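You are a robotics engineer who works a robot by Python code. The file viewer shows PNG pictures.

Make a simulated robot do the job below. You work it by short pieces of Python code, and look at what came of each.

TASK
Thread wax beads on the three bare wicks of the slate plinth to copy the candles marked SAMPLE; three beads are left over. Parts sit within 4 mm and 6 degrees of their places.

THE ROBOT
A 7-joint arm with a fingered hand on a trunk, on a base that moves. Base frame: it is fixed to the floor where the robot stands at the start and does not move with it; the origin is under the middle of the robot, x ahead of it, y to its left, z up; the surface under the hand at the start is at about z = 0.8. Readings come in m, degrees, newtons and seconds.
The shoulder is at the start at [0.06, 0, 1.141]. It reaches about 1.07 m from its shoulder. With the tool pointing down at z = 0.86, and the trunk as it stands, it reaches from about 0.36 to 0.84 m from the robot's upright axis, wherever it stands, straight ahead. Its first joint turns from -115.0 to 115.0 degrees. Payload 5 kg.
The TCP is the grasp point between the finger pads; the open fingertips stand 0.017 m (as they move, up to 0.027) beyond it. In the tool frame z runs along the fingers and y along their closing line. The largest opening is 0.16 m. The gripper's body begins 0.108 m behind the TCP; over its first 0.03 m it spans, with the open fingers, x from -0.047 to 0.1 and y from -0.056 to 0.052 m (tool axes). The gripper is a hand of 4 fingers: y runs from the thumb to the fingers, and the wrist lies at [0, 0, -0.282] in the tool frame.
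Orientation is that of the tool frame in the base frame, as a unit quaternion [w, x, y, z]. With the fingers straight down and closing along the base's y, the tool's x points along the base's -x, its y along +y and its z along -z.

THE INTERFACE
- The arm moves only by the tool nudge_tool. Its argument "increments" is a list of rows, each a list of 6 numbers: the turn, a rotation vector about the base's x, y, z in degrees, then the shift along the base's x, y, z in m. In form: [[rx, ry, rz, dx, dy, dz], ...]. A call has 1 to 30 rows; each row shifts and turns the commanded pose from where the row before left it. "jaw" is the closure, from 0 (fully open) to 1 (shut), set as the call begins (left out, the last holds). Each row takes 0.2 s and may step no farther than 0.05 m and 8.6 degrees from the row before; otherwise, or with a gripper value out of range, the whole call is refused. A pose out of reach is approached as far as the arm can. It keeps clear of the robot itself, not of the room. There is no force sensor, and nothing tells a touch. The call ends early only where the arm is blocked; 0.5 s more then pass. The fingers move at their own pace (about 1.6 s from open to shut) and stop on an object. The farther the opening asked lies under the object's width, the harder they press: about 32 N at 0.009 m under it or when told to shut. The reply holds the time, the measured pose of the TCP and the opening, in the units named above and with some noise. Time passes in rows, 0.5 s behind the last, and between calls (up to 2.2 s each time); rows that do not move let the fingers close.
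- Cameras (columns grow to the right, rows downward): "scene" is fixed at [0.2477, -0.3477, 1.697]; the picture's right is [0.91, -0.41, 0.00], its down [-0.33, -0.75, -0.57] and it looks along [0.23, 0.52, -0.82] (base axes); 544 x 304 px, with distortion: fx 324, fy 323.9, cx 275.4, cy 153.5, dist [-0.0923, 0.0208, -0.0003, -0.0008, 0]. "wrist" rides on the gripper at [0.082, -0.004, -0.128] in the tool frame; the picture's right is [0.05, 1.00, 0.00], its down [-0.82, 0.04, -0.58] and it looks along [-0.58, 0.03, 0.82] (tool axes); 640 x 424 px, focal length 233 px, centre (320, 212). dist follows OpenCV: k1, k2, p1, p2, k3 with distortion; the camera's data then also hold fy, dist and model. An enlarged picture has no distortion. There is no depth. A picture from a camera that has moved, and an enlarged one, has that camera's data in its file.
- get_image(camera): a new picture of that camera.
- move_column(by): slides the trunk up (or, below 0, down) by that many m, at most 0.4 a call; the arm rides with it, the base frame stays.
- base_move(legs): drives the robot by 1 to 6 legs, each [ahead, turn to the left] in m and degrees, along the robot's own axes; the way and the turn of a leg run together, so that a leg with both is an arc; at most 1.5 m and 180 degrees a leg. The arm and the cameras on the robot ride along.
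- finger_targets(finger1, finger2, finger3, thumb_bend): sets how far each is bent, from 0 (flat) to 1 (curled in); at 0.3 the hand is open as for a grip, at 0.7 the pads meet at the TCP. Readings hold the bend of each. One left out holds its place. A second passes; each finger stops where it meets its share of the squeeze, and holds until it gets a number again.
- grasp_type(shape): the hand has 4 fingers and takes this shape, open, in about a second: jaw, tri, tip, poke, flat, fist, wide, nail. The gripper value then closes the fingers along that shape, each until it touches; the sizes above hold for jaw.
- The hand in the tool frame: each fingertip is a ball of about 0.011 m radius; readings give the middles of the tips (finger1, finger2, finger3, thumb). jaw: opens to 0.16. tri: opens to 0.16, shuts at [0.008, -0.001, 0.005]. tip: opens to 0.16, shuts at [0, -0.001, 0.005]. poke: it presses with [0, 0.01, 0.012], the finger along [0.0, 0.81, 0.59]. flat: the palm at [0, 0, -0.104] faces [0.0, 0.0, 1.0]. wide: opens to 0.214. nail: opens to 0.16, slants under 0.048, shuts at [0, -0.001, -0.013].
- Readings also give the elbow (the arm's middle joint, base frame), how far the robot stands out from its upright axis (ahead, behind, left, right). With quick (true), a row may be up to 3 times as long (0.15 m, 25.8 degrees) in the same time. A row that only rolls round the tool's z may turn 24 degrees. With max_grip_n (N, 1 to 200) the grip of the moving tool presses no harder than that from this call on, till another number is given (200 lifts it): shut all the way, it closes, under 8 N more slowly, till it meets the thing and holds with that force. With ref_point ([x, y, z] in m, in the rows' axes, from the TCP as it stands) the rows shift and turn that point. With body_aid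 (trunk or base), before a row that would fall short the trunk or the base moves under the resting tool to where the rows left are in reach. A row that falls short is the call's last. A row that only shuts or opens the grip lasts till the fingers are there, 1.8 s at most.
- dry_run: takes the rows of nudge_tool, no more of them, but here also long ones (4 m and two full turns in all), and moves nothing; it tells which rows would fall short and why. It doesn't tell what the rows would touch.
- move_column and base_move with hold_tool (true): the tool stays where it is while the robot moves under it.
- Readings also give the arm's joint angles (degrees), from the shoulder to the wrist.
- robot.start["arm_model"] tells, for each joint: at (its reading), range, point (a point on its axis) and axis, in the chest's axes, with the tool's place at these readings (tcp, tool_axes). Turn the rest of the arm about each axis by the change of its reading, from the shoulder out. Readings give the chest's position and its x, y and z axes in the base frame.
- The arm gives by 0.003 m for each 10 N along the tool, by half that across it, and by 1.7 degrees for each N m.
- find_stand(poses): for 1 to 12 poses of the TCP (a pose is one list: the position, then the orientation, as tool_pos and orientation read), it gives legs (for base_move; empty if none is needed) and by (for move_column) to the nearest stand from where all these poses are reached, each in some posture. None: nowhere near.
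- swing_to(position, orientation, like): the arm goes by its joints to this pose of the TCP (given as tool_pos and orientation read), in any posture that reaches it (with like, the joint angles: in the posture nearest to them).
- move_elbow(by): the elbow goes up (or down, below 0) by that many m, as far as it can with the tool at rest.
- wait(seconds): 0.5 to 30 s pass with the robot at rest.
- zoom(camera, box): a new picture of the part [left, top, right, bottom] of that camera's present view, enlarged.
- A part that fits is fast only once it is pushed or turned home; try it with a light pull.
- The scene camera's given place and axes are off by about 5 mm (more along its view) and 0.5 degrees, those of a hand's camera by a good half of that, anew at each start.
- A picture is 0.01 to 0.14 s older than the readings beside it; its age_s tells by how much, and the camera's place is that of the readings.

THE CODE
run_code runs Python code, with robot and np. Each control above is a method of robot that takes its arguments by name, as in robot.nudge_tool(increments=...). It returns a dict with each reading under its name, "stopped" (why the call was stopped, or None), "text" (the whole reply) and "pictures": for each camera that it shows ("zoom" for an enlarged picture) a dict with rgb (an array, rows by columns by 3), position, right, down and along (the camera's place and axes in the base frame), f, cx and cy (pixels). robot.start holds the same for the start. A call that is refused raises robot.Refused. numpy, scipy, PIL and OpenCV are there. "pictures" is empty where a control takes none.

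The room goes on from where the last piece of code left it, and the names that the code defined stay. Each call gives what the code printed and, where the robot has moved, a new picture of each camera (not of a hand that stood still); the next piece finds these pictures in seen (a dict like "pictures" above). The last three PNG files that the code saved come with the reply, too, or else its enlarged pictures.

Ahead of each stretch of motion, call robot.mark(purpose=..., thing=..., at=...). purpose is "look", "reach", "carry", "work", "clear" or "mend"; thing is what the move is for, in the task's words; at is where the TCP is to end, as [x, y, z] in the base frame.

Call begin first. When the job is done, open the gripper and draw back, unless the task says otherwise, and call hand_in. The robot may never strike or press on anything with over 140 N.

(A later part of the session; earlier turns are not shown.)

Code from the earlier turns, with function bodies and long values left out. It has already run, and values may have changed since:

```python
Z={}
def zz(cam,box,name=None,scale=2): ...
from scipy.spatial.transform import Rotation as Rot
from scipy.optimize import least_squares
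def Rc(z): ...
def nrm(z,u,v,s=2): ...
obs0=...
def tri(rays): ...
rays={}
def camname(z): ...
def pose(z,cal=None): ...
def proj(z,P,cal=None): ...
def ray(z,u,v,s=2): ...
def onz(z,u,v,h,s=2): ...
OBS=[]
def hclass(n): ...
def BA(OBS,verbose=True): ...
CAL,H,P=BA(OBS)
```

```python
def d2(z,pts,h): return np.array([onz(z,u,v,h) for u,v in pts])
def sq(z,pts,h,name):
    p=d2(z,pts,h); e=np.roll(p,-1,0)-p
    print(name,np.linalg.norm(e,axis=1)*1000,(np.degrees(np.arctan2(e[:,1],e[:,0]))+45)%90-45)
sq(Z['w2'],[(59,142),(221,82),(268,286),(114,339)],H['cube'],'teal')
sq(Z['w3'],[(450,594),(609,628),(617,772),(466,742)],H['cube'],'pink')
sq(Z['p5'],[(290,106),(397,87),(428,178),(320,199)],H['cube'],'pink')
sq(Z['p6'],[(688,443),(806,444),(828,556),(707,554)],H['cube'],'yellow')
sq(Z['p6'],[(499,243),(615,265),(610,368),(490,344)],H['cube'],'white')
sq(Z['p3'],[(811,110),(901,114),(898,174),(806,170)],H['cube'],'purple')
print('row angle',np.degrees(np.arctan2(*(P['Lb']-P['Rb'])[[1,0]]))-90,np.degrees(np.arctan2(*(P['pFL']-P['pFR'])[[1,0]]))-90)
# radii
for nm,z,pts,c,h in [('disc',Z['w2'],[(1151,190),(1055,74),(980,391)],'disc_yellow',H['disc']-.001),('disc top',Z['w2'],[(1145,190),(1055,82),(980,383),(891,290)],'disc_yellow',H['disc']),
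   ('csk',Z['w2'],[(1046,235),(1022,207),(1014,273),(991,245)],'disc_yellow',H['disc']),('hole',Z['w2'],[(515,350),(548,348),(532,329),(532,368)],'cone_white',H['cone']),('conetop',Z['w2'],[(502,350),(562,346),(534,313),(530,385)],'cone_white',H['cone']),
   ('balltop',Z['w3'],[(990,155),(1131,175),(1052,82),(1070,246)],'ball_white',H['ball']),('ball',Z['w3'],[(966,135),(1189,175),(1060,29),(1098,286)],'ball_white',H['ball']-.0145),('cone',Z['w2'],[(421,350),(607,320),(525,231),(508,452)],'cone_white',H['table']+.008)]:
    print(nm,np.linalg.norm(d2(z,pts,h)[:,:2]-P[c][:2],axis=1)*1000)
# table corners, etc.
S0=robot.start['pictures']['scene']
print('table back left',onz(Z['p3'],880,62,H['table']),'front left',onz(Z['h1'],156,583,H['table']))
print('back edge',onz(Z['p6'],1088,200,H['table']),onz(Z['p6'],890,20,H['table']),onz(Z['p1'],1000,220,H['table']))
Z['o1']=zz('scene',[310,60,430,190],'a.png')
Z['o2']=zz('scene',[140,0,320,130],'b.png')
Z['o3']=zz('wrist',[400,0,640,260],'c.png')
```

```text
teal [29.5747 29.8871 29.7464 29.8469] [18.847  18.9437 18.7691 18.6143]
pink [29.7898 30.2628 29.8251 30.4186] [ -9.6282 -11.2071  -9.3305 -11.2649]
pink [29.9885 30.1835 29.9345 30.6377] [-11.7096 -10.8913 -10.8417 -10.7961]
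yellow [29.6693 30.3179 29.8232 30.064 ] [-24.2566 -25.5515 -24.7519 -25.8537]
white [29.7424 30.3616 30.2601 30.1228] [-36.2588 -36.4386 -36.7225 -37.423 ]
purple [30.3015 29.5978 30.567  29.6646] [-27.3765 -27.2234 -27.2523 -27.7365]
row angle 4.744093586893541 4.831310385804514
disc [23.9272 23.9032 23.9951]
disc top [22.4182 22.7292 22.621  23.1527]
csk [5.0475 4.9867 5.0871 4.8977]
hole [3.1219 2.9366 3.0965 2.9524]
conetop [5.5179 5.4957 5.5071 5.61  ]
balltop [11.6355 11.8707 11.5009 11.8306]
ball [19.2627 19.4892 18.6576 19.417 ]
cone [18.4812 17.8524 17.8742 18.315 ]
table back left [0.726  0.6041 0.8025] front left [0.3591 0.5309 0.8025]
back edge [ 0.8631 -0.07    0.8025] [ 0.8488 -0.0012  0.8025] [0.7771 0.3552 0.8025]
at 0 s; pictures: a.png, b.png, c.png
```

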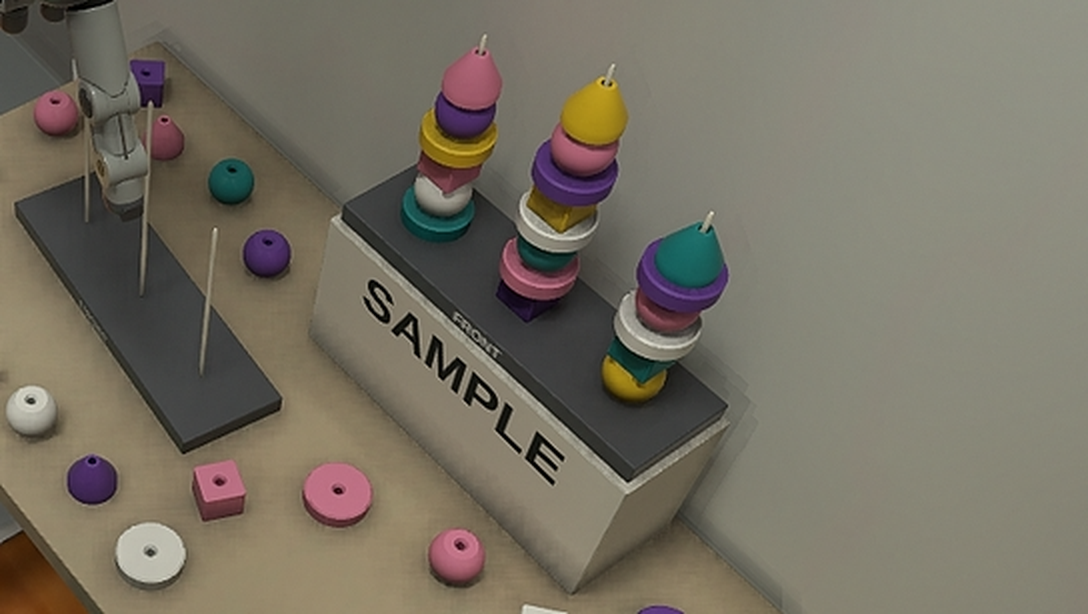

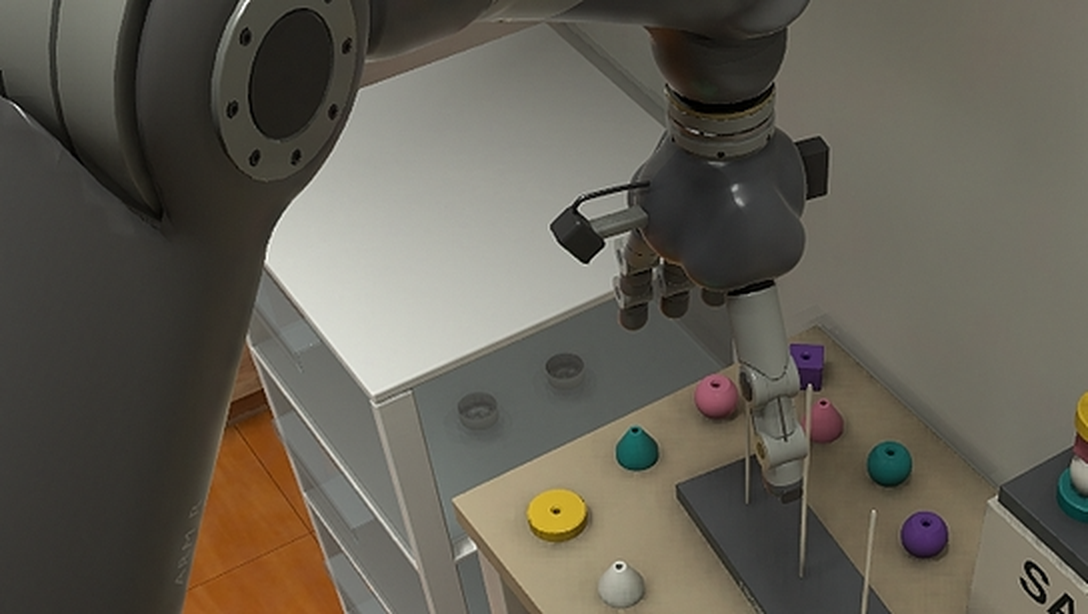

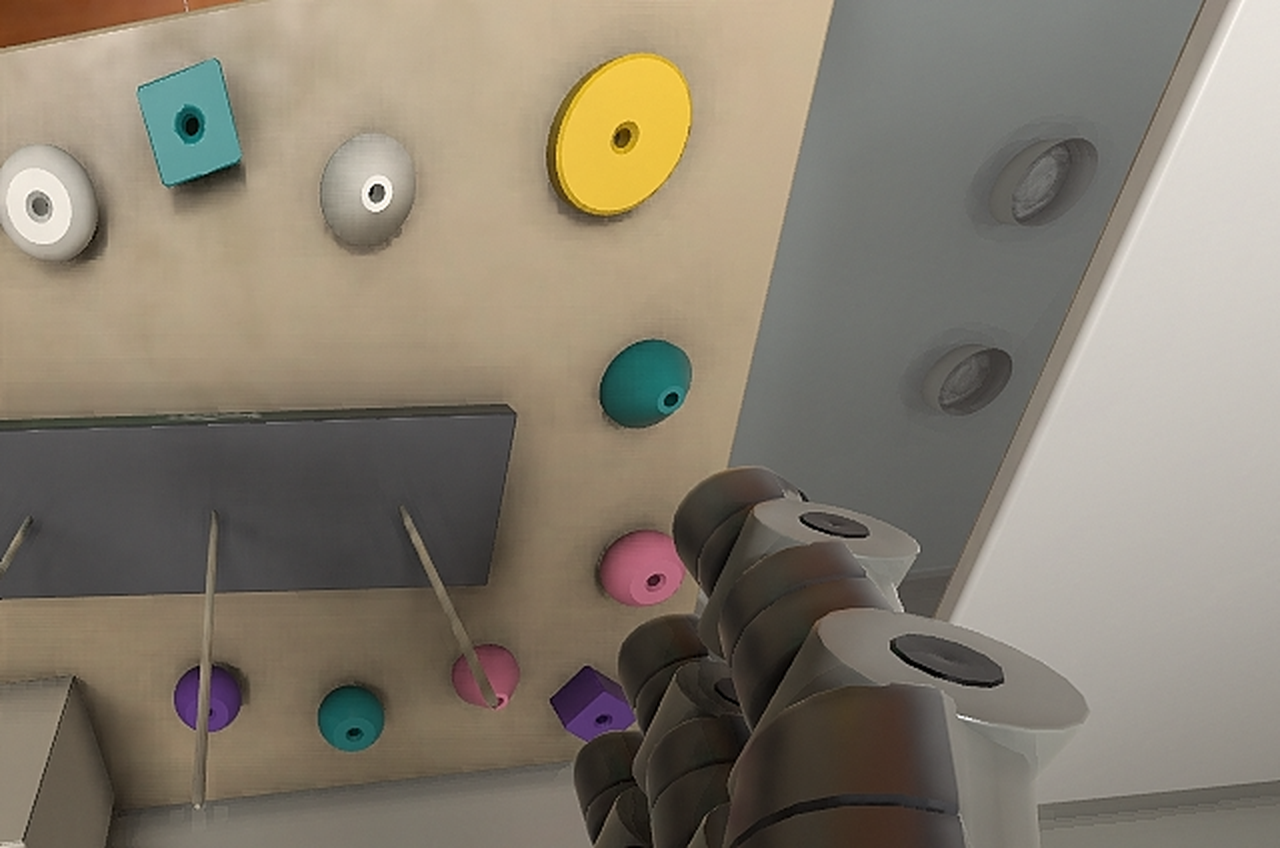

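```python
OBS+= [(Z['o3'],n,np.array([(u+.5)/2-.5,(v+.5)/2-.5]),0.7) for n,(u,v) in {'ball_pink1':(654,581),'cube_purple':(603,719)}.items()]
CAL,H,P=BA(OBS)
def hv(z,u,v,xy):
    o,d=ray(z,u,v); t=((xy-o[:2])@d[:2])/(d[:2]@d[:2]); return o+t*d
bt=hv(Z['o1'],626,492,P['boxFR'][:2]); print('box top',bt,hv(Z['o1'],331,217,P['boxFL'][:2]))
hb=bt[2]; hp=hb+.015
print('box back right',onz(Z['o1'],728,424,hb))
sq(Z['o1'],[(344,205),(411,168),(727,406),(628,467)],hp,'sample plinth')
print(d2(Z['o1'],[(344,205),(411,168),(727,406),(628,467)],hp))
print('sample tips',onz(Z['o1'],485,36,hp+.158),onz(Z['o1'],613,66,hp+.198),onz(Z['o1'],711,212,hp+.158))
def ang(z,pts,h):
    p=d2(z,pts,h); e=np.diff(p,axis=0); return (np.degrees(np.arctan2(e[:,1],e[:,0]))+45)%90-45
print('purple',ang(Z['s2'],[(489,444),(570,516),(648,472)],hp))
print('yellow',ang(Z['s2'],[(569,215),(656,286),(746,235)],hp+.084))
print('pink',ang(Z['s2'],[(289,120),(365,188),(447,143)],hp+.044))
print('teal',ang(Z['s3'],[(473,420),(562,492),(643,443)],hp+.03))
# shelf top edge: intersect the planes from both cameras
def plane(z,a,b):
    o,d1=ray(z,*a);_,d2_=ray(z,*b);n=np.cross(d1,d2_);return o,n/np.linalg.norm(n)
o,n=plane(Z['o3'],(1233,0),(953,622))
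for uv in [(372,396),(610,296)]:
    oo,d=ray(Z['o2'],*uv); print('shelf',oo+d*((o-oo)@n)/(d@n))
print('wall/box ', onz(Z['w1'],462,800,H['table']),onz(Z['w1'],1240,716,H['table']))
```

```text
rms 0.37687653970669555 []
scene [-2.8986  0.1405 -0.6956] [-0.2007 -0.0262 -0.3499]
wrist [-0.3353  0.7051  0.7883] [-0.1976  0.034  -0.0044]
sd [3.3716 2.8363 6.4712 1.4438 2.3329 3.1022 2.4287 2.3787 2.9134 1.5017 2.2438 2.994  3.1417 4.107  4.1077 4.1337 4.2026 4.2038 3.3102 4.3139]
{'Mt': np.float64(1.014897803842138), 'ball': np.float64(0.8313171915875657), 'cone': np.float64(0.8315614643845273), 'cube': np.float64(0.8272953379102856), 'disc': np.float64(0.8152896906513937), 'pl': np.float64(0.8169399874126868), 'tLR': np.float64(0.9751533015429874), 'table': np.float64(0.8020806317124588)}
box top [ 0.7447 -0.024   0.9306] [0.6893 0.2492 0.9327]
box back right [ 0.8342 -0.0073  0.9306]
sample plinth [ 62.1942 270.567   85.1402 266.0934] [11.5079 15.9582  9.0411 11.1047]
[[ 0.6955  0.2454  0.9456]
 [ 0.7564  0.2578  0.9456]
 [ 0.8308 -0.0023  0.9456]
 [ 0.7467 -0.0157  0.9456]]
sample tips [0.7466 0.2089 1.1036] [0.7641 0.1219 1.1436] [0.7817 0.036  1.1036]
purple [11.5192  9.2771]
yellow [12.3788 10.232 ]
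pink [10.3574 10.7537]
teal [14.1349  9.4328]
shelf [0.3215 0.5754 0.8899]
shelf [0.5626 0.6996 0.8173]
wall/box  [0.7954 0.2687 0.8021] [0.7384 0.5525 0.8021]
at 0 s; pictures: none, as the robot has not moved
```

```python
Z['o4']=zz('scene',[150,70,300,215],'a.png')
Z['h2']=zz('wrist',[90,150,290,424],'b.png')
Z['h3']=zz('scene',[220,15,320,105],'c.png')
```

```text
at 0 s; pictures: a.png, b.png, c.png
```

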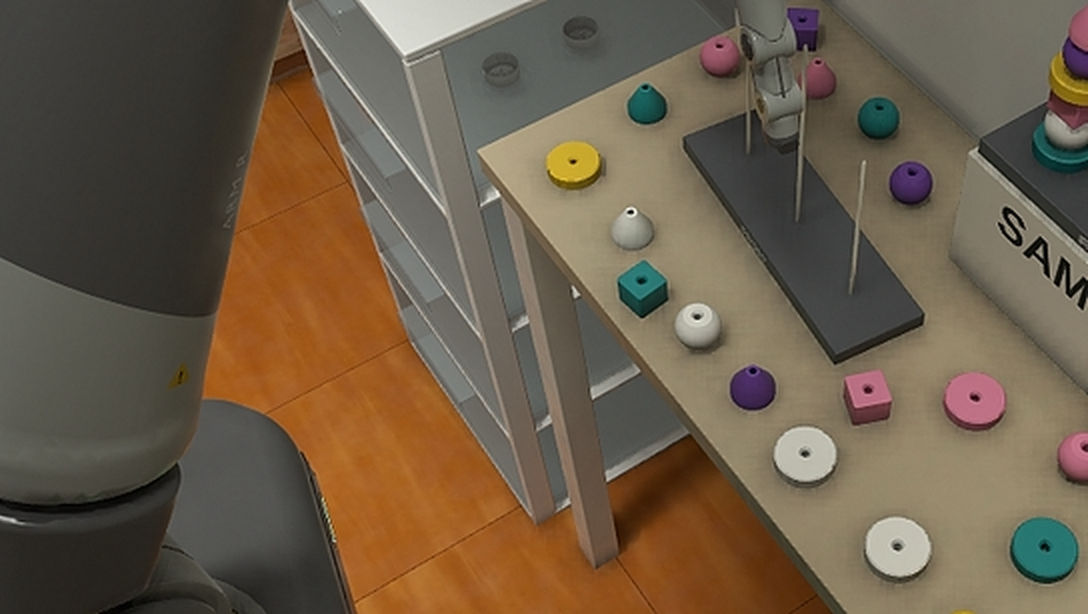

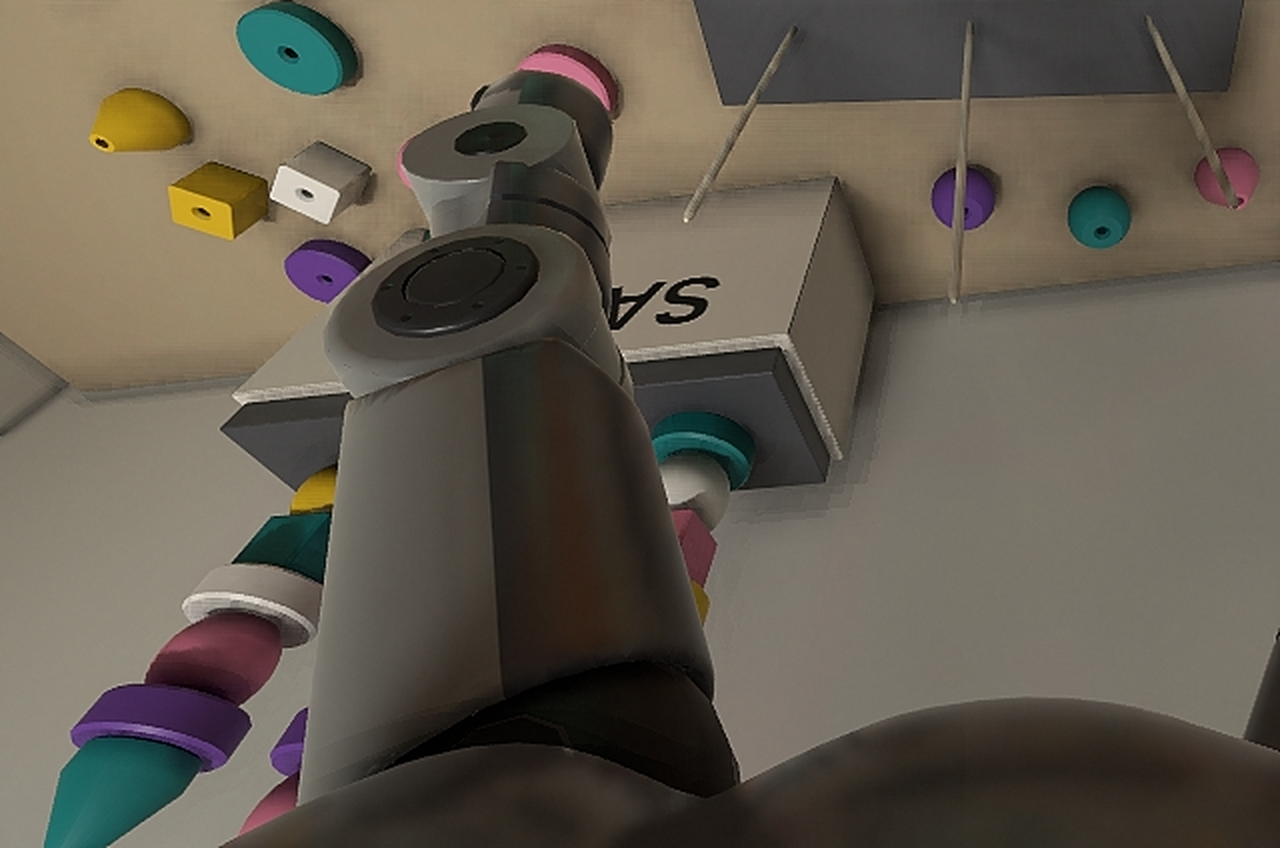

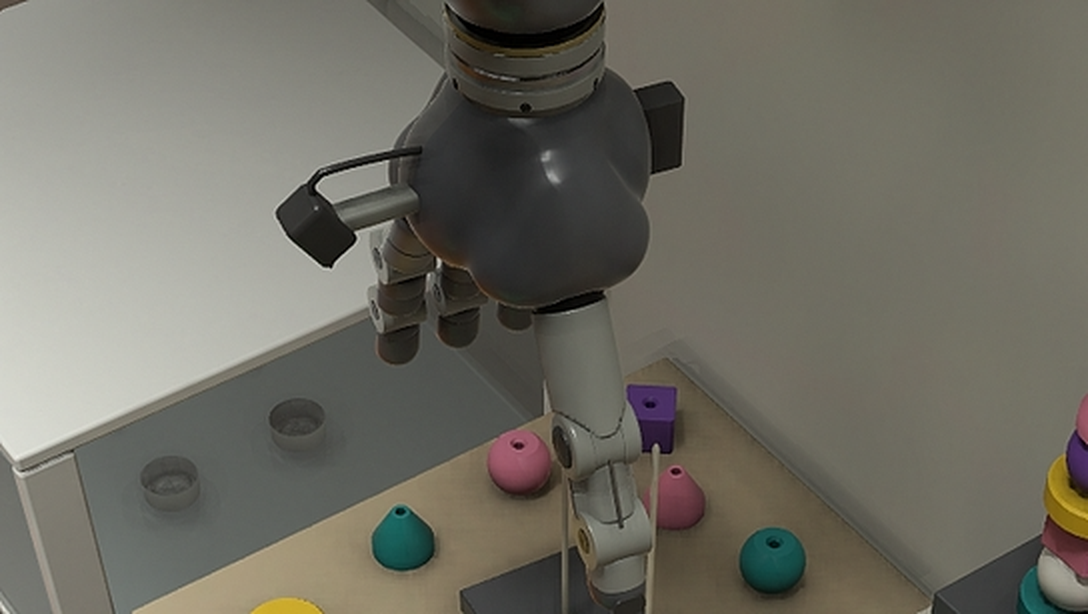

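```python
foot=onz(Z['o4'],537,525,0); print('shelf foot',foot, 'top',hv(Z['o4'],405,58,foot[:2]))
hs=hv(Z['o4'],405,58,foot[:2])[2]
print(onz(Z['o2'],372,396,hs),onz(Z['o2'],610,296,hs),onz(Z['o3'],1233,0,hs),onz(Z['o3'],953,622,hs), 'shelf back',onz(Z['o2'],550,22,hs))
T0=np.array([0.5224,0.3328,1.0333]); R0=np.diag([-1.,1,-1])
for nm,a,b in [('th PIP',(Z['h2'],452,277),(Z['h3'],563,447)),('th DIP',(Z['h2'],490,137),(Z['h3'],584,543)),('f1 PIP',(Z['o3'],947,660),(Z['h3'],377,256)),('f1 DIP',(Z['o3'],833,524),(Z['h3'],375,311))]:
    p,e=tri([ray(*a),ray(*b)]); print(nm,R0.T@(p-T0),e)
# black box on the far side (y=0 plane of tool)
for uv in [(684,92),(682,167),(668,82),(650,172),(277,215),(329,267),(355,235)]:
    o,d=ray(Z['h3'],*uv); t=(T0[1]-0.01-o[1])/d[1]; print(uv,R0.T@(o+t*d-T0))
print(robot.dry_run(increments=[[0,0,0,0.095,-0.358,0],[0,0,0,0,0,-0.2]])['text'])
```

```text
shelf foot [0.3238 0.5879 0.    ] top [0.323  0.588  0.8759]
[0.3229 0.5914 0.8759] [0.5414 0.6299 0.8759] [0.3928 0.6046 0.8759] [0.5909 0.6465 0.8759] shelf back [0.635  1.0537 0.8759]
th PIP [ 0.0142 -0.0696 -0.0582] [np.float64(0.0008920200703769673), np.float64(0.0008920200703770667)]
th DIP [ 0.0118 -0.087  -0.0198] [np.float64(0.00012621601248661898), np.float64(0.00012621601248655483)]
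f1 PIP [ 0.0394  0.0764 -0.0571] [np.float64(0.000399722206889836), np.float64(0.0003997222068898726)]
f1 DIP [ 0.039   0.0891 -0.0179] [np.float64(0.0004036293040199824), np.float64(0.00040362930401969285)]
(684, 92) [-0.0644 -0.01   -0.1636]
(682, 167) [-0.0651 -0.01   -0.1296]
(668, 82) [-0.0572 -0.01   -0.1699]
(650, 172) [-0.0508 -0.01   -0.1313]
(277, 215) [ 0.1042 -0.01   -0.157 ]
(329, 267) [ 0.0863 -0.01   -0.1278]
(355, 235) [ 0.0746 -0.01   -0.1391]
every row is in reach
fingertips at the last pose, as now bent (base frame): [[0.587, 0.065, 0.826], [0.617, 0.065, 0.826], [0.647, 0.065, 0.826], [0.617, -0.117, 0.829]]
at 0 s; pictures: scene, wrist
```

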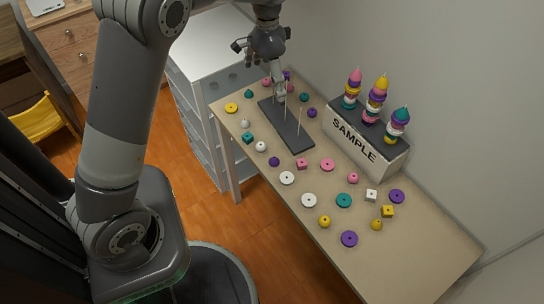

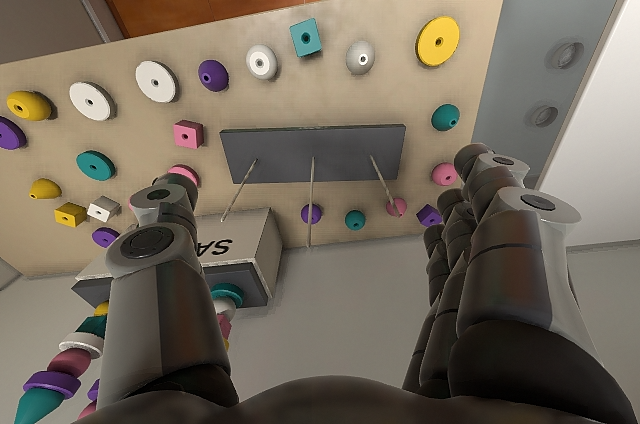

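```python
Z['c1']=zz('scene',[454,205,544,270],'a.png')
Z['c2']=zz('wrist',[0,230,107,301],'b.png')
```

```text
at 0 s; pictures: a.png, b.png
```

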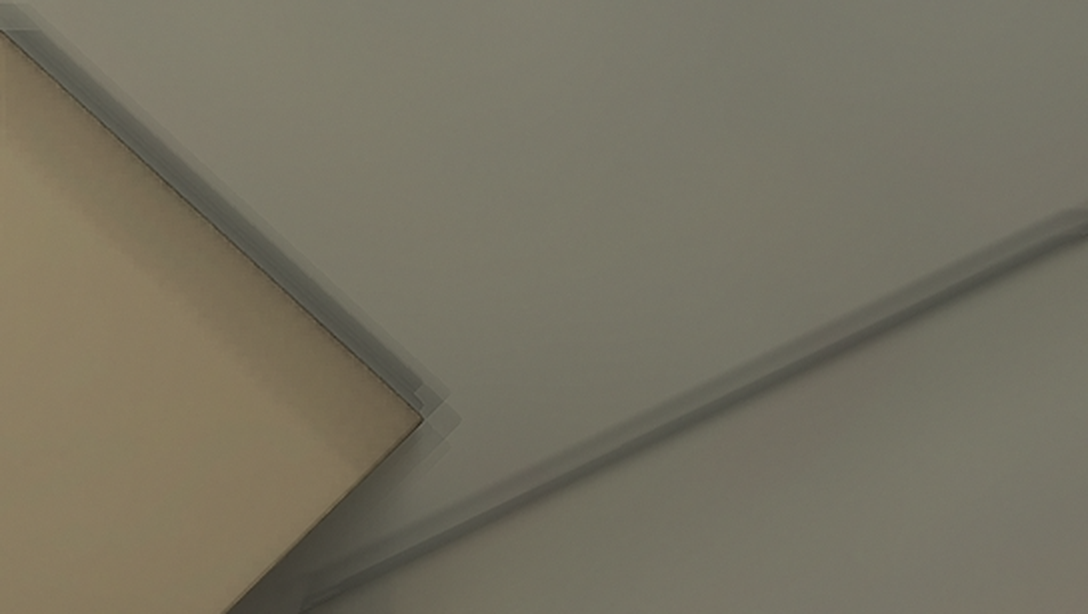

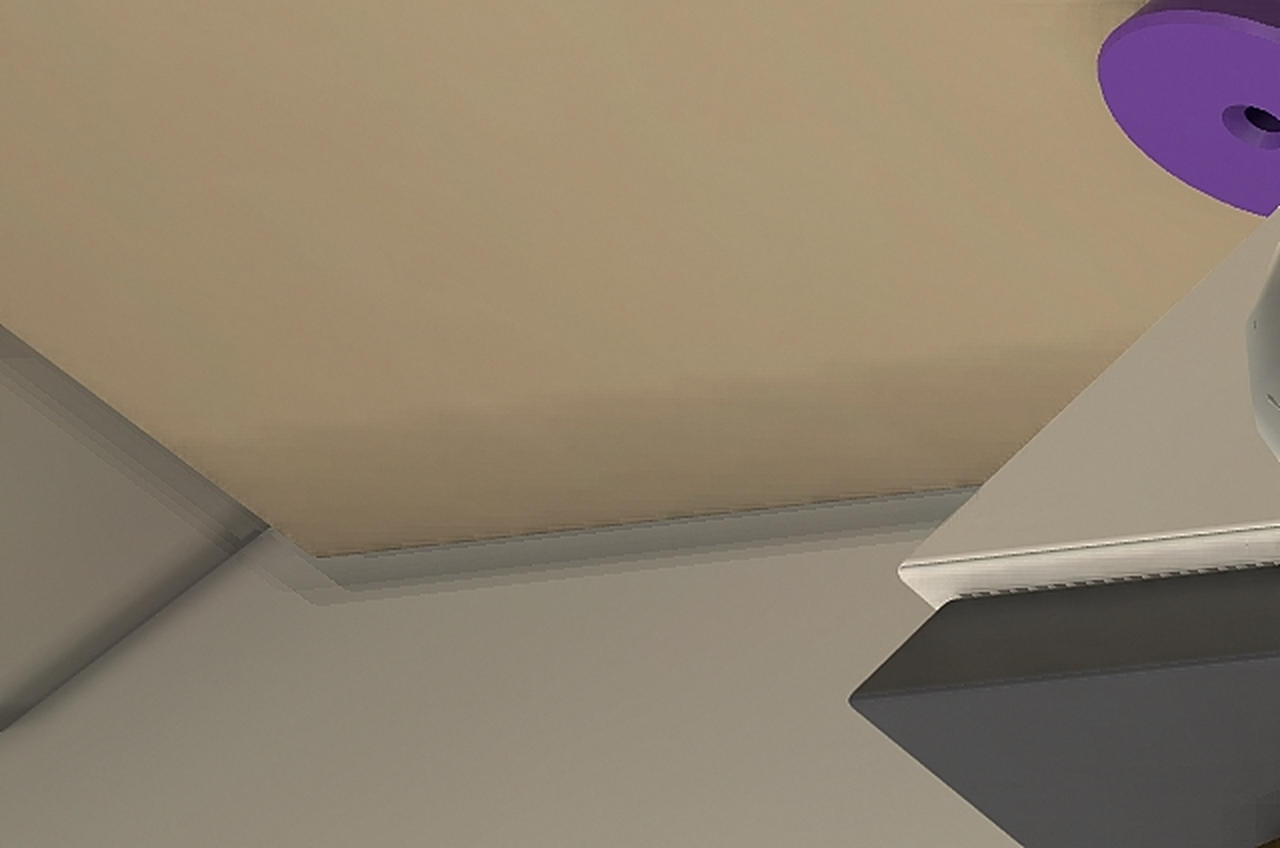

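```python
def vline(z,pts):
    ds=[ray(z,*p) for p in pts]; return ds[0][0][:2],np.mean([d[:2]/np.linalg.norm(d[:2]) for o,d in ds],0),[np.degrees(np.arctan2(d[1],d[0])) for o,d in ds]
a=vline(Z['c1'],[(1088,233),(310,606)]); b=vline(Z['c2'],[(0,731),(268,528)]); print(a,b)
t=np.linalg.solve(np.c_[a[1],-b[1]],b[0]-a[0]); corner=a[0]+t[0]*a[1]; print('corner',corner)
tc=onz(Z['c1'],423,419,H['table']); print('table corner',tc,onz(Z['c2'],316,556,H['table']))
TA=np.radians(11.4); nW=np.array([np.cos(TA),np.sin(TA)]); tW=np.array([-np.sin(TA),np.cos(TA)])
print('wall d',corner@nW,'table back d',tc[:2]@nW,np.array([0.726,0.6041])@nW,np.array([0.635,1.0537])@nW)
```

```text
(array([ 0.2448, -0.347 ]), array([ 0.9993, -0.0362]), [np.float64(-2.1185184685707594), np.float64(-2.0254158347794182)]) (array([0.4415, 0.3286]), array([ 0.5728, -0.8197]), [np.float64(-55.0646628661469), np.float64(-55.044120099451185)])
corner [ 0.931  -0.3718]
table corner [ 0.9163 -0.338   0.8021] [ 0.9177 -0.3372  0.8021]
wall d 0.8391427934818763 table back d 0.8314061343235208 0.8310816720984001 0.8307437354422786
at 0 s; pictures: none, as the robot has not moved
```

```python
DIM={'ball':(0.019,0.030),'cone':(0.018,0.030),'cube':(0.015,0.026),'disc':(0.024,0.014)}
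kind=lambda n:n.split('_')[0]
ZT=H['table']
BEADS={n:dict(xy=P[n][:2].copy(),z0=ZT,on=None) for n in P if kind(n) in DIM}
for n,a in dict(cube_teal=18.8,cube_pink=-10.7,cube_yellow=-25.1,cube_white=-36.7,cube_purple=-27.4).items(): BEADS[n]['yaw']=a
WICK={k:dict(xy=P[k+'b'][:2].copy(),top=P[k+'t'][2],stack=[]) for k in 'LMR'}
ROW=4.8
def Rtool(psi,tilt=0,roll=0):
    # psi about base z; tilt>0 leans the wrist toward the camera side; roll>0 leans it toward the fingers' side
    return Rot.from_euler('z',psi,degrees=True).as_matrix()@Rot.from_euler('y',-tilt,degrees=True).as_matrix()@Rot.from_euler('x',-roll,degrees=True).as_matrix()@np.diag([-1.,1,-1])
def tipz(w): return 0.006+0.010*(1-((w-0.08)/0.08)**2)
def hand_spheres(w):
    S=[]; s=w/0.16
    ty=0.011+w/2; tz=tipz(w)
    ch=[(0.038,-0.108,.014),(0.052+0.0245*s,-0.047-0.01*s,.0135),(0.034+0.055*s,tz-0.014-0.01*min(1,s*1.6),.012),(ty,tz,.011)]
    for x,sg,dr in[(.03,1,0),(0,1,0),(-.03,1,0),(0,-1,.002)]:
        for a,b in zip(ch[:-1],ch[1:]):
            for t in np.linspace(0,1,6):
                y,z_,r=np.array(a)*(1-t)+np.array(b)*t; S.append((x,sg*y,z_,r+(dr if z_<-.02 else 0),0))
    for x in np.linspace(-.032,.032,5):
        for y in np.linspace(-.038,.038,5):
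            if y<-.02 and abs(x)>.02: continue
            for z_ in(-.122,-.15): S.append((x,y,z_,.019,1))
    for z_ in(-.138,-.162): S.append((-.054,0,z_,.014,1))
    for x,z_ in[(.06,-.135),(.085,-.125),(.09,-.145)]: S.append((x,-.004,z_,.019,2))
    for z_ in np.linspace(-.18,-.30,6): S.append((0,0,z_,.04 if z_>-.22 else .055,3))
    return np.array(S)
def sd_cyl(Q,xy,r,z0,z1):
    a=np.linalg.norm(Q[:,:2]-xy,axis=1)-r; b=np.abs(Q[:,2]-(z0+z1)/2)-(z1-z0)/2
    return np.hypot(np.maximum(a,0),np.maximum(b,0))+np.minimum(np.maximum(a,b),0)
def sd_box(Q,xy,yaw,hx,hy,z0,z1):
    c,s=np.cos(np.radians(yaw)),np.sin(np.radians(yaw)); d=Q[:,:2]-xy
    q=np.c_[np.abs(d@[c,s])-hx,np.abs(d@[-s,c])-hy,np.abs(Q[:,2]-(z0+z1)/2)-(z1-z0)/2]
    return np.linalg.norm(np.maximum(q,0),axis=1)+np.minimum(q.max(1),0)
BOXC=(P['boxFL'][:2]+P['boxFR'][:2])/2+nW*0.046
def clear(p,R,w,skip=(),held=None,full=False):
    S=hand_spheres(w); Q=p+S[:,:3]@R.T; r=S[:,3]
    if held:
        rr,hh=DIM[kind(held)]; rr=rr*(1.35 if kind(held)=='cube' else 1); c=p+R@np.array([0,0,tipz(w)])
        ring=[c+[(rr-.004)*np.cos(a),(rr-.004)*np.sin(a),-0.013] for a in np.linspace(0,6.28,12)]+[c+[0,0,-.013]]
        Q=np.r_[Q,ring]; r=np.r_[r,[.004]*13]
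    D={}
    for n,b in BEADS.items():
        if n in skip or n==held: continue
        rr,hh=DIM[kind(n)]
        D[n]=(sd_box(Q,b['xy'],b['yaw'],rr,rr,b['z0'],b['z0']+hh) if kind(n)=='cube' else sd_cyl(Q,b['xy'],rr,b['z0'],b['z0']+hh))-r
    for k,wk in WICK.items():
        if k not in skip: D['wick'+k]=sd_cyl(Q,wk['xy'],.002,ZT,wk['top'])-r
    if 'plinth' not in skip: D['plinth']=sd_box(Q,WICK['M']['xy'],ROW,.0425,.135,ZT,H['pl'])-r
    D['box']=sd_box(Q,BOXC,11.4,.046,.14,ZT,.947)-r
    for i,(xy,t) in enumerate([((.7466,.2089),1.105),((.7641,.1219),1.145),((.7817,.036),1.105)]): D['sample%d'%i]=sd_cyl(Q,np.array(xy),.026,ZT,t)-r
    D['wall']=.838-Q[:,:2]@nW-r
    D['shelf']=sd_box(Q,np.array([.323,.588])+nW*.2+tW*.25,11.4,.21,.25,0,.90)-r
    D={k:v.min() for k,v in D.items()}
    if full: return D
    k=min(D,key=D.get); return D[k],k
GH={'ball':.015,'cone':.012,'cube':.014,'disc':.0115}  # height of the fingertip middles over the bead's foot
WID={'ball':.038,'cone':.035,'cube':.030,'disc':.048}
def gpose(n,psi,tilt=0,roll=0,xy=None,z0=None):
    b=BEADS[n];k=kind(n);R=Rtool(psi,tilt,roll)
    c=np.r_[b['xy'] if xy is None else xy,(b['z0'] if z0 is None else z0)+GH[k]]
    return c-R@np.array([0,-.001,tipz(WID[k])]),R
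def gclear(n,psi,tilt=0,roll=0):
    p,R=gpose(n,psi,tilt,roll)
    return min(clear(p+[0,0,dz],R,WID[kind(n)]+.014,skip=(n,)) for dz in(0,.02,.05,.1,.15))
PLAN={'L':['disc_teal','ball_white','cube_pink','disc_yellow','ball_purple','cone_pink'],
      'M':['cube_purple','disc_pink','ball_teal','disc_white','cube_yellow','disc_purple','ball_pink','cone_yellow'],
      'R':['ball_yellow','cube_teal','disc_white','ball_pink','disc_purple','cone_teal']}
psis=np.arange(-210,61,15)
print(' '*13,' '.join('%4d'%a for a in psis))
for n in BEADS:
    if n in('cone_white','cone_purple','cube_white'): continue
    if kind(n)=='cube':
        for tl in(0,10): print(n,tl,[(round(a),round(gclear(n,a,tl)[0]*1000),gclear(n,a,tl)[1]) for a in BEADS[n]['yaw']+np.array([-180,-90,0,90])])
    else: print('%-13s'%n,' '.join('%4d'%(gclear(n,a)[0]*1000) for a in psis))
```

```text
-210 -195 -180 -165 -150 -135 -120 -105  -90  -75  -60  -45  -30  -15    0   15   30   45   60
ball_pink1       1   12   14    4    4    5   -2    3    3    5   -2    4   15   21   19   19   20   13    4
ball_pink2     -10  -13  -33  -22  -10  -20  -27  -30  -27  -24  -29  -29  -24  -16   -5   -3   -2   -3   -8
ball_purple     -3   -5  -11  -12   -7   -5    0    8   10   11    4   -6   -7    0   -2   -7   -7    3    2
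ball_teal      -17  -30  -36  -37  -32  -21   -8  -10   -8   -5  -10  -10   -5   -9   -7   -3   -1   -9   -7
ball_white      -9  -15   -9  -11  -10  -15  -11    0   12   19   14    2   -9  -16  -16  -12  -12  -12  -16
ball_yellow      8    0    0    4    6    4    0    1    9   16   11    1   -2    0    5    5    0   -2    3
cone_pink       -7  -18  -25  -26  -21  -11   -8    1    3   -1  -12  -15  -12  -12   -8  -15  -14   -6    4
cone_teal       -1   -3    0    2    5   -3   -1   -3    1    4    3   -3    0   13    7    4    7   12   16
cone_yellow      4   15   21   21    9   -2  -13  -23  -16  -15  -15  -17  -23  -13   -2    6   13   11    7
cube_pink 0 [(-191, -6, 'disc_white1'), (-101, -1, 'wickR'), (-11, -3, 'plinth'), (79, -9, 'disc_white1')]
cube_pink 10 [(-191, -4, 'disc_white1'), (-101, -2, 'wickR'), (-11, -3, 'plinth'), (79, -12, 'disc_white1')]
cube_purple 0 [(-207, -34, 'wall'), (-117, -22, 'wall'), (-27, -17, 'wall'), (63, -4, 'wall')]
cube_purple 10 [(-207, -54, 'wall'), (-117, -33, 'wall'), (-27, -9, 'wall'), (63, -5, 'ball_pink1')]
cube_teal 0 [(-161, -15, 'ball_white'), (-71, 0, 'cone_white'), (19, -15, 'cone_white'), (109, 22, 'ball_white')]
cube_teal 10 [(-161, -15, 'ball_white'), (-71, -1, 'cone_white'), (19, -12, 'ball_white'), (109, 22, 'ball_white')]
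cube_yellow 0 [(-205, -23, 'cone_yellow'), (-115, -9, 'disc_purple2'), (-25, -12, 'cube_white'), (65, -20, 'cone_yellow')]
cube_yellow 10 [(-205, -21, 'cone_yellow'), (-115, -26, 'box'), (-25, -15, 'cube_white'), (65, -20, 'cone_yellow')]
disc_pink       -1  -11  -13  -13  -12   -4   -1    0    1    4    0    0    4   13   18    5   -2   -5    2
disc_purple1    35   29   15    4    0    4    3    5   10    8    2    8   13    0   -9   -3   -2   -4   -9
disc_purple2   -16   -8  -15  -16  -11   -5  -13  -13  -16  -13  -11  -11  -18  -21  -16  -16  -20  -20  -10
disc_teal        4   15   21   11   -1   -6    0    0   -6  -11   -1   -3   -9   -9    2   16   14   14    2
disc_white1     13    3   -6   -7    2    8   -2  -15  -11  -11   -8  -14  -12  -14   -8   -9  -13  -13    0
disc_white2     -9   -9   -3   -2  -10   -7    6   19   13   15   23   24   13    6   -1    0    8    8   12
disc_yellow      5    0    5    6    2    0    8    7    2    9   10    5    3   12   12    8   13   24   38
at 0 s; pictures: none, as the robot has not moved
```

```python
ST=dict(p=np.array([0.5224,0.3328,1.0333]),a=np.array([0.,0.,0.]),w=0.16)
LOG=[]
def dense(wps,rad):
    W=[np.r_[p,a] for p,a in wps]; pts=[W[0]]
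    def line(a,b):
        n=max(2,int(np.linalg.norm((b-a)*[1,1,1,.005,.005,.005])/.001)); return [a+(b-a)*t for t in np.linspace(0,1,n)[1:]]
    for i in range(1,len(W)-1):
        l0=np.linalg.norm((W[i]-W[i-1])[:3]); l1=np.linalg.norm((W[i+1]-W[i])[:3])
        r=rad[i-1] if np.ndim(rad) else rad
        r0,r1=(r if np.ndim(r) else (r,r))
        A=W[i]+(W[i-1]-W[i])*min(r0/max(l0,1e-6),1. if i==1 else .5); B=W[i]+(W[i+1]-W[i])*min(r1/max(l1,1e-6),1. if i==len(W)-2 else .5)
        pts+=line(pts[-1],A); pts+=[(1-t)**2*A+2*t*(1-t)*W[i]+t*t*B for t in np.linspace(0,1,60)[1:]]
    pts+=line(pts[-1],W[-1]); return np.array(pts)
def timed(D,vmax=.23,acc=.45,vlim=None):
    d=np.diff(D,axis=0); ds=np.maximum(np.linalg.norm(d[:,:3],axis=1),np.linalg.norm(d[:,3:],axis=1)/40*.23)+1e-9
    v=np.full(len(D),vmax)
    if vlim: v=np.minimum(v,[vlim(x) for x in D])
    v[0]=v[-1]=0.004
    for i in range(1,len(v)): v[i]=min(v[i],np.sqrt(v[i-1]**2+2*acc*ds[i-1]))
    for i in range(len(v)-2,-1,-1): v[i]=min(v[i],np.sqrt(v[i+1]**2+2*acc*.6*ds[i]))
    t=np.r_[0,np.cumsum(2*ds/(v[1:]+v[:-1]))]; n=max(1,int(np.ceil(t[-1]/.2)))
    tt=np.linspace(0,t[-1],n+1); return np.array([np.interp(tt,t,D[:,j]) for j in range(6)]).T
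def torows(K):
    return [list(map(float,np.r_[np.degrees(Rot.from_matrix(Rtool(*b[3:])@Rtool(*a[3:]).T).as_rotvec()),b[:3]-a[:3]])) for a,b in zip(K[:-1],K[1:])]
def plan(wps,rad=.04,**kw):
    return timed(dense([(ST['p'],ST['a'])]+[(np.array(p,float),np.array(a,float)) for p,a in wps],rad),**kw)
def pclear(K,w,skip=(),held=None):
    F=np.concatenate([np.linspace(a,b,4)[:-1] for a,b in zip(K[:-1],K[1:])]+[K[-1:]])
    c=[clear(k[:3],Rtool(*k[3:]),w,skip,held) for k in F]; i=int(np.argmin([x[0] for x in c])); return round(c[i][0]*1000,1),c[i][1],F[i]
def show(r):
    for k in('time','stopped','tool_pos','orientation','gripper_width','bend','fingertips','joint angles'): print(k,r.get(k),end=' | ')
    print()
def go(K,w=None,extra=0,**kw):
    rows=torows(K)+[[0.]*6]*extra; r=None
    if w is not None: kw['jaw']=float(1-w/.16); ST['w']=w
    assert len(rows)<=30,len(rows)
    r=robot.nudge_tool(increments=rows,**kw); LOG.append(r); ST['r']=r
    ST['p']=K[-1,:3].copy(); ST['a']=K[-1,3:].copy()
    print('cmd',ST['p'],ST['a'],len(rows),'rows'); show(r)
    if r['stopped']: print(r['text']); raise RuntimeError('stopped')
    return r
p,R=gpose('ball_yellow',-68)
K=plan([([0.505,0.12,1.03],[-35,0,0]),(p+[0,0,.13],[-68,0,0]),(p+[0,0,.06],[-68,0,0])],rad=[.08,.06])
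print(K,pclear(K[:6],.16),pclear(K,.08))
print(robot.dry_run(increments=torows(K))['text'])
```

```text
[[  0.5224   0.3328   1.0333   0.       0.       0.    ]
 [  0.5217   0.3238   1.0332  -1.4794   0.       0.    ]
 [  0.5196   0.2984   1.0328  -5.6639   0.       0.    ]
 [  0.5163   0.2576   1.0321 -12.3616   0.       0.    ]
 [  0.5127   0.2137   1.0315 -19.5827   0.       0.    ]
 [  0.5096   0.1698   1.0298 -26.8447   0.       0.    ]
 [  0.509    0.1262   1.0242 -34.2336   0.       0.    ]
 [  0.511    0.0833   1.0143 -41.6677   0.       0.    ]
 [  0.5155   0.0418   1.0003 -49.0521   0.       0.    ]
 [  0.521    0.0009   0.9848 -56.394    0.       0.    ]
 [  0.5261  -0.037    0.9648 -63.194    0.       0.    ]
 [  0.5289  -0.0574   0.9364 -66.8595   0.       0.    ]
 [  0.5296  -0.0632   0.9117 -67.9043   0.       0.    ]
 [  0.5297  -0.0637   0.8961 -68.       0.       0.    ]
 [  0.5297  -0.0637   0.8903 -68.       0.       0.    ]] (np.float64(6.3), 'wickM', array([  0.5151,   0.243 ,   1.0319, -14.7686,   0.    ,   0.    ])) (np.float64(14.8), 'wickM', array([ 0.5185,  0.2848,  1.0326, -7.8965,  0.    ,  0.    ]))
every row is in reach
fingertips at the last pose, as now bent (base frame): [[0.602, -0.002, 0.883], [0.613, -0.03, 0.883], [0.624, -0.058, 0.883], [0.444, -0.098, 0.886]]
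at 0 s; pictures: scene, wrist
```

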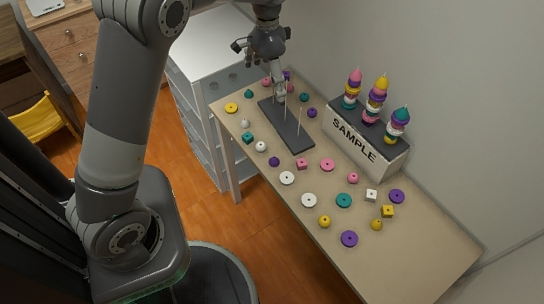

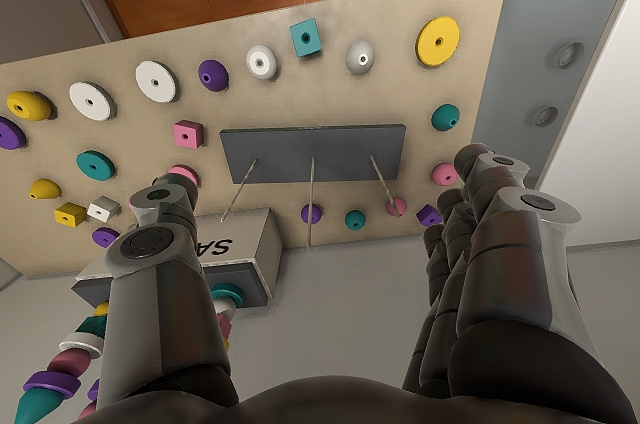

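```python
K=plan([([0.485,0.12,1.04],[-30,0,0]),(p+[0,0,.13],[-68,0,0]),(p+[0,0,.06],[-68,0,0])],rad=[.08,.06])
print(pclear(K[:6],.16),pclear(K,.08))
robot.mark(purpose='reach',thing='yellow ball bead',at=[float(x) for x in p])
r=go(K,w=.054)
for k,v in r['pictures'].items(): print(k,{a:(b if a!='rgb' else b.shape) for a,b in v.items()})
```

```text
(np.float64(18.1), 'wickM', array([  0.5062,   0.2405,   1.0362, -13.0105,   0.    ,   0.    ])) (np.float64(20.3), 'wickM', array([ 0.5137,  0.2832,  1.0349, -6.9948,  0.    ,  0.    ]))
cmd [ 0.5297 -0.0637  0.8903] [-68.   0.   0.] 14 rows
time 3.2 | stopped None | tool_pos [0.5286, -0.0622, 0.8906] | orientation [0.0, 0.558, 0.83, 0.001] | gripper_width 0.054 | bend [0.57, 0.57, 0.57, 0.56] | fingertips [[0.0303, 0.0369, 0.0059], [-0.0003, 0.0369, 0.0052], [-0.0307, 0.0368, 0.006], [0.0005, -0.0394, 0.0041]] | joint angles [4.5, 27.1, -3.7, 117.2, -7.8, 41.6, -43.1] |
at 3 s; pictures: scene, wrist
```

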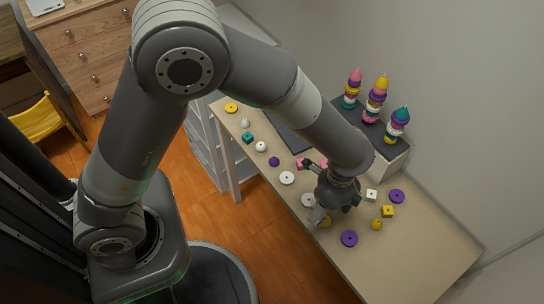

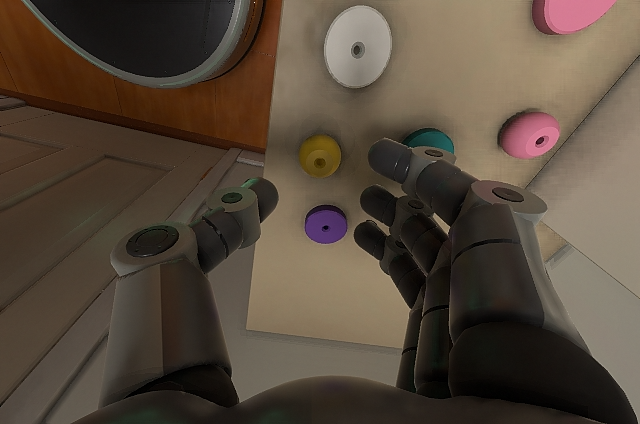

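```python
for i in range(4):
    r=robot.get_image(camera='wrist'); z=r['pictures']['wrist']; print(r.get('tool_pos'),r.get('orientation'),z['position'],z['right'],z['along'],r.get('time'),r.get('joint angles'))
print(r['text'])
Z['y1']=zz('wrist',[200,115,440,274],'a.png')
Z['y2']=zz('wrist',[300,0,640,225],'b.png')
Z['y3']=zz('scene',[275,150,395,245],'c.png')
```

```text
None None [0.4945 0.0117 1.0179] [0.9059 0.4235 0.0002] [ 0.2447 -0.5232 -0.8163] None None
None None [0.4945 0.0117 1.0179] [0.9059 0.4235 0.0002] [ 0.2447 -0.5232 -0.8163] None None
None None [0.4945 0.0117 1.0179] [0.9059 0.4235 0.0002] [ 0.2447 -0.5232 -0.8163] None None
None None [0.4945 0.0117 1.0179] [0.9059 0.4235 0.0002] [ 0.2447 -0.5232 -0.8163] None None
taken
at 3 s; pictures: a.png, b.png, c.png
```

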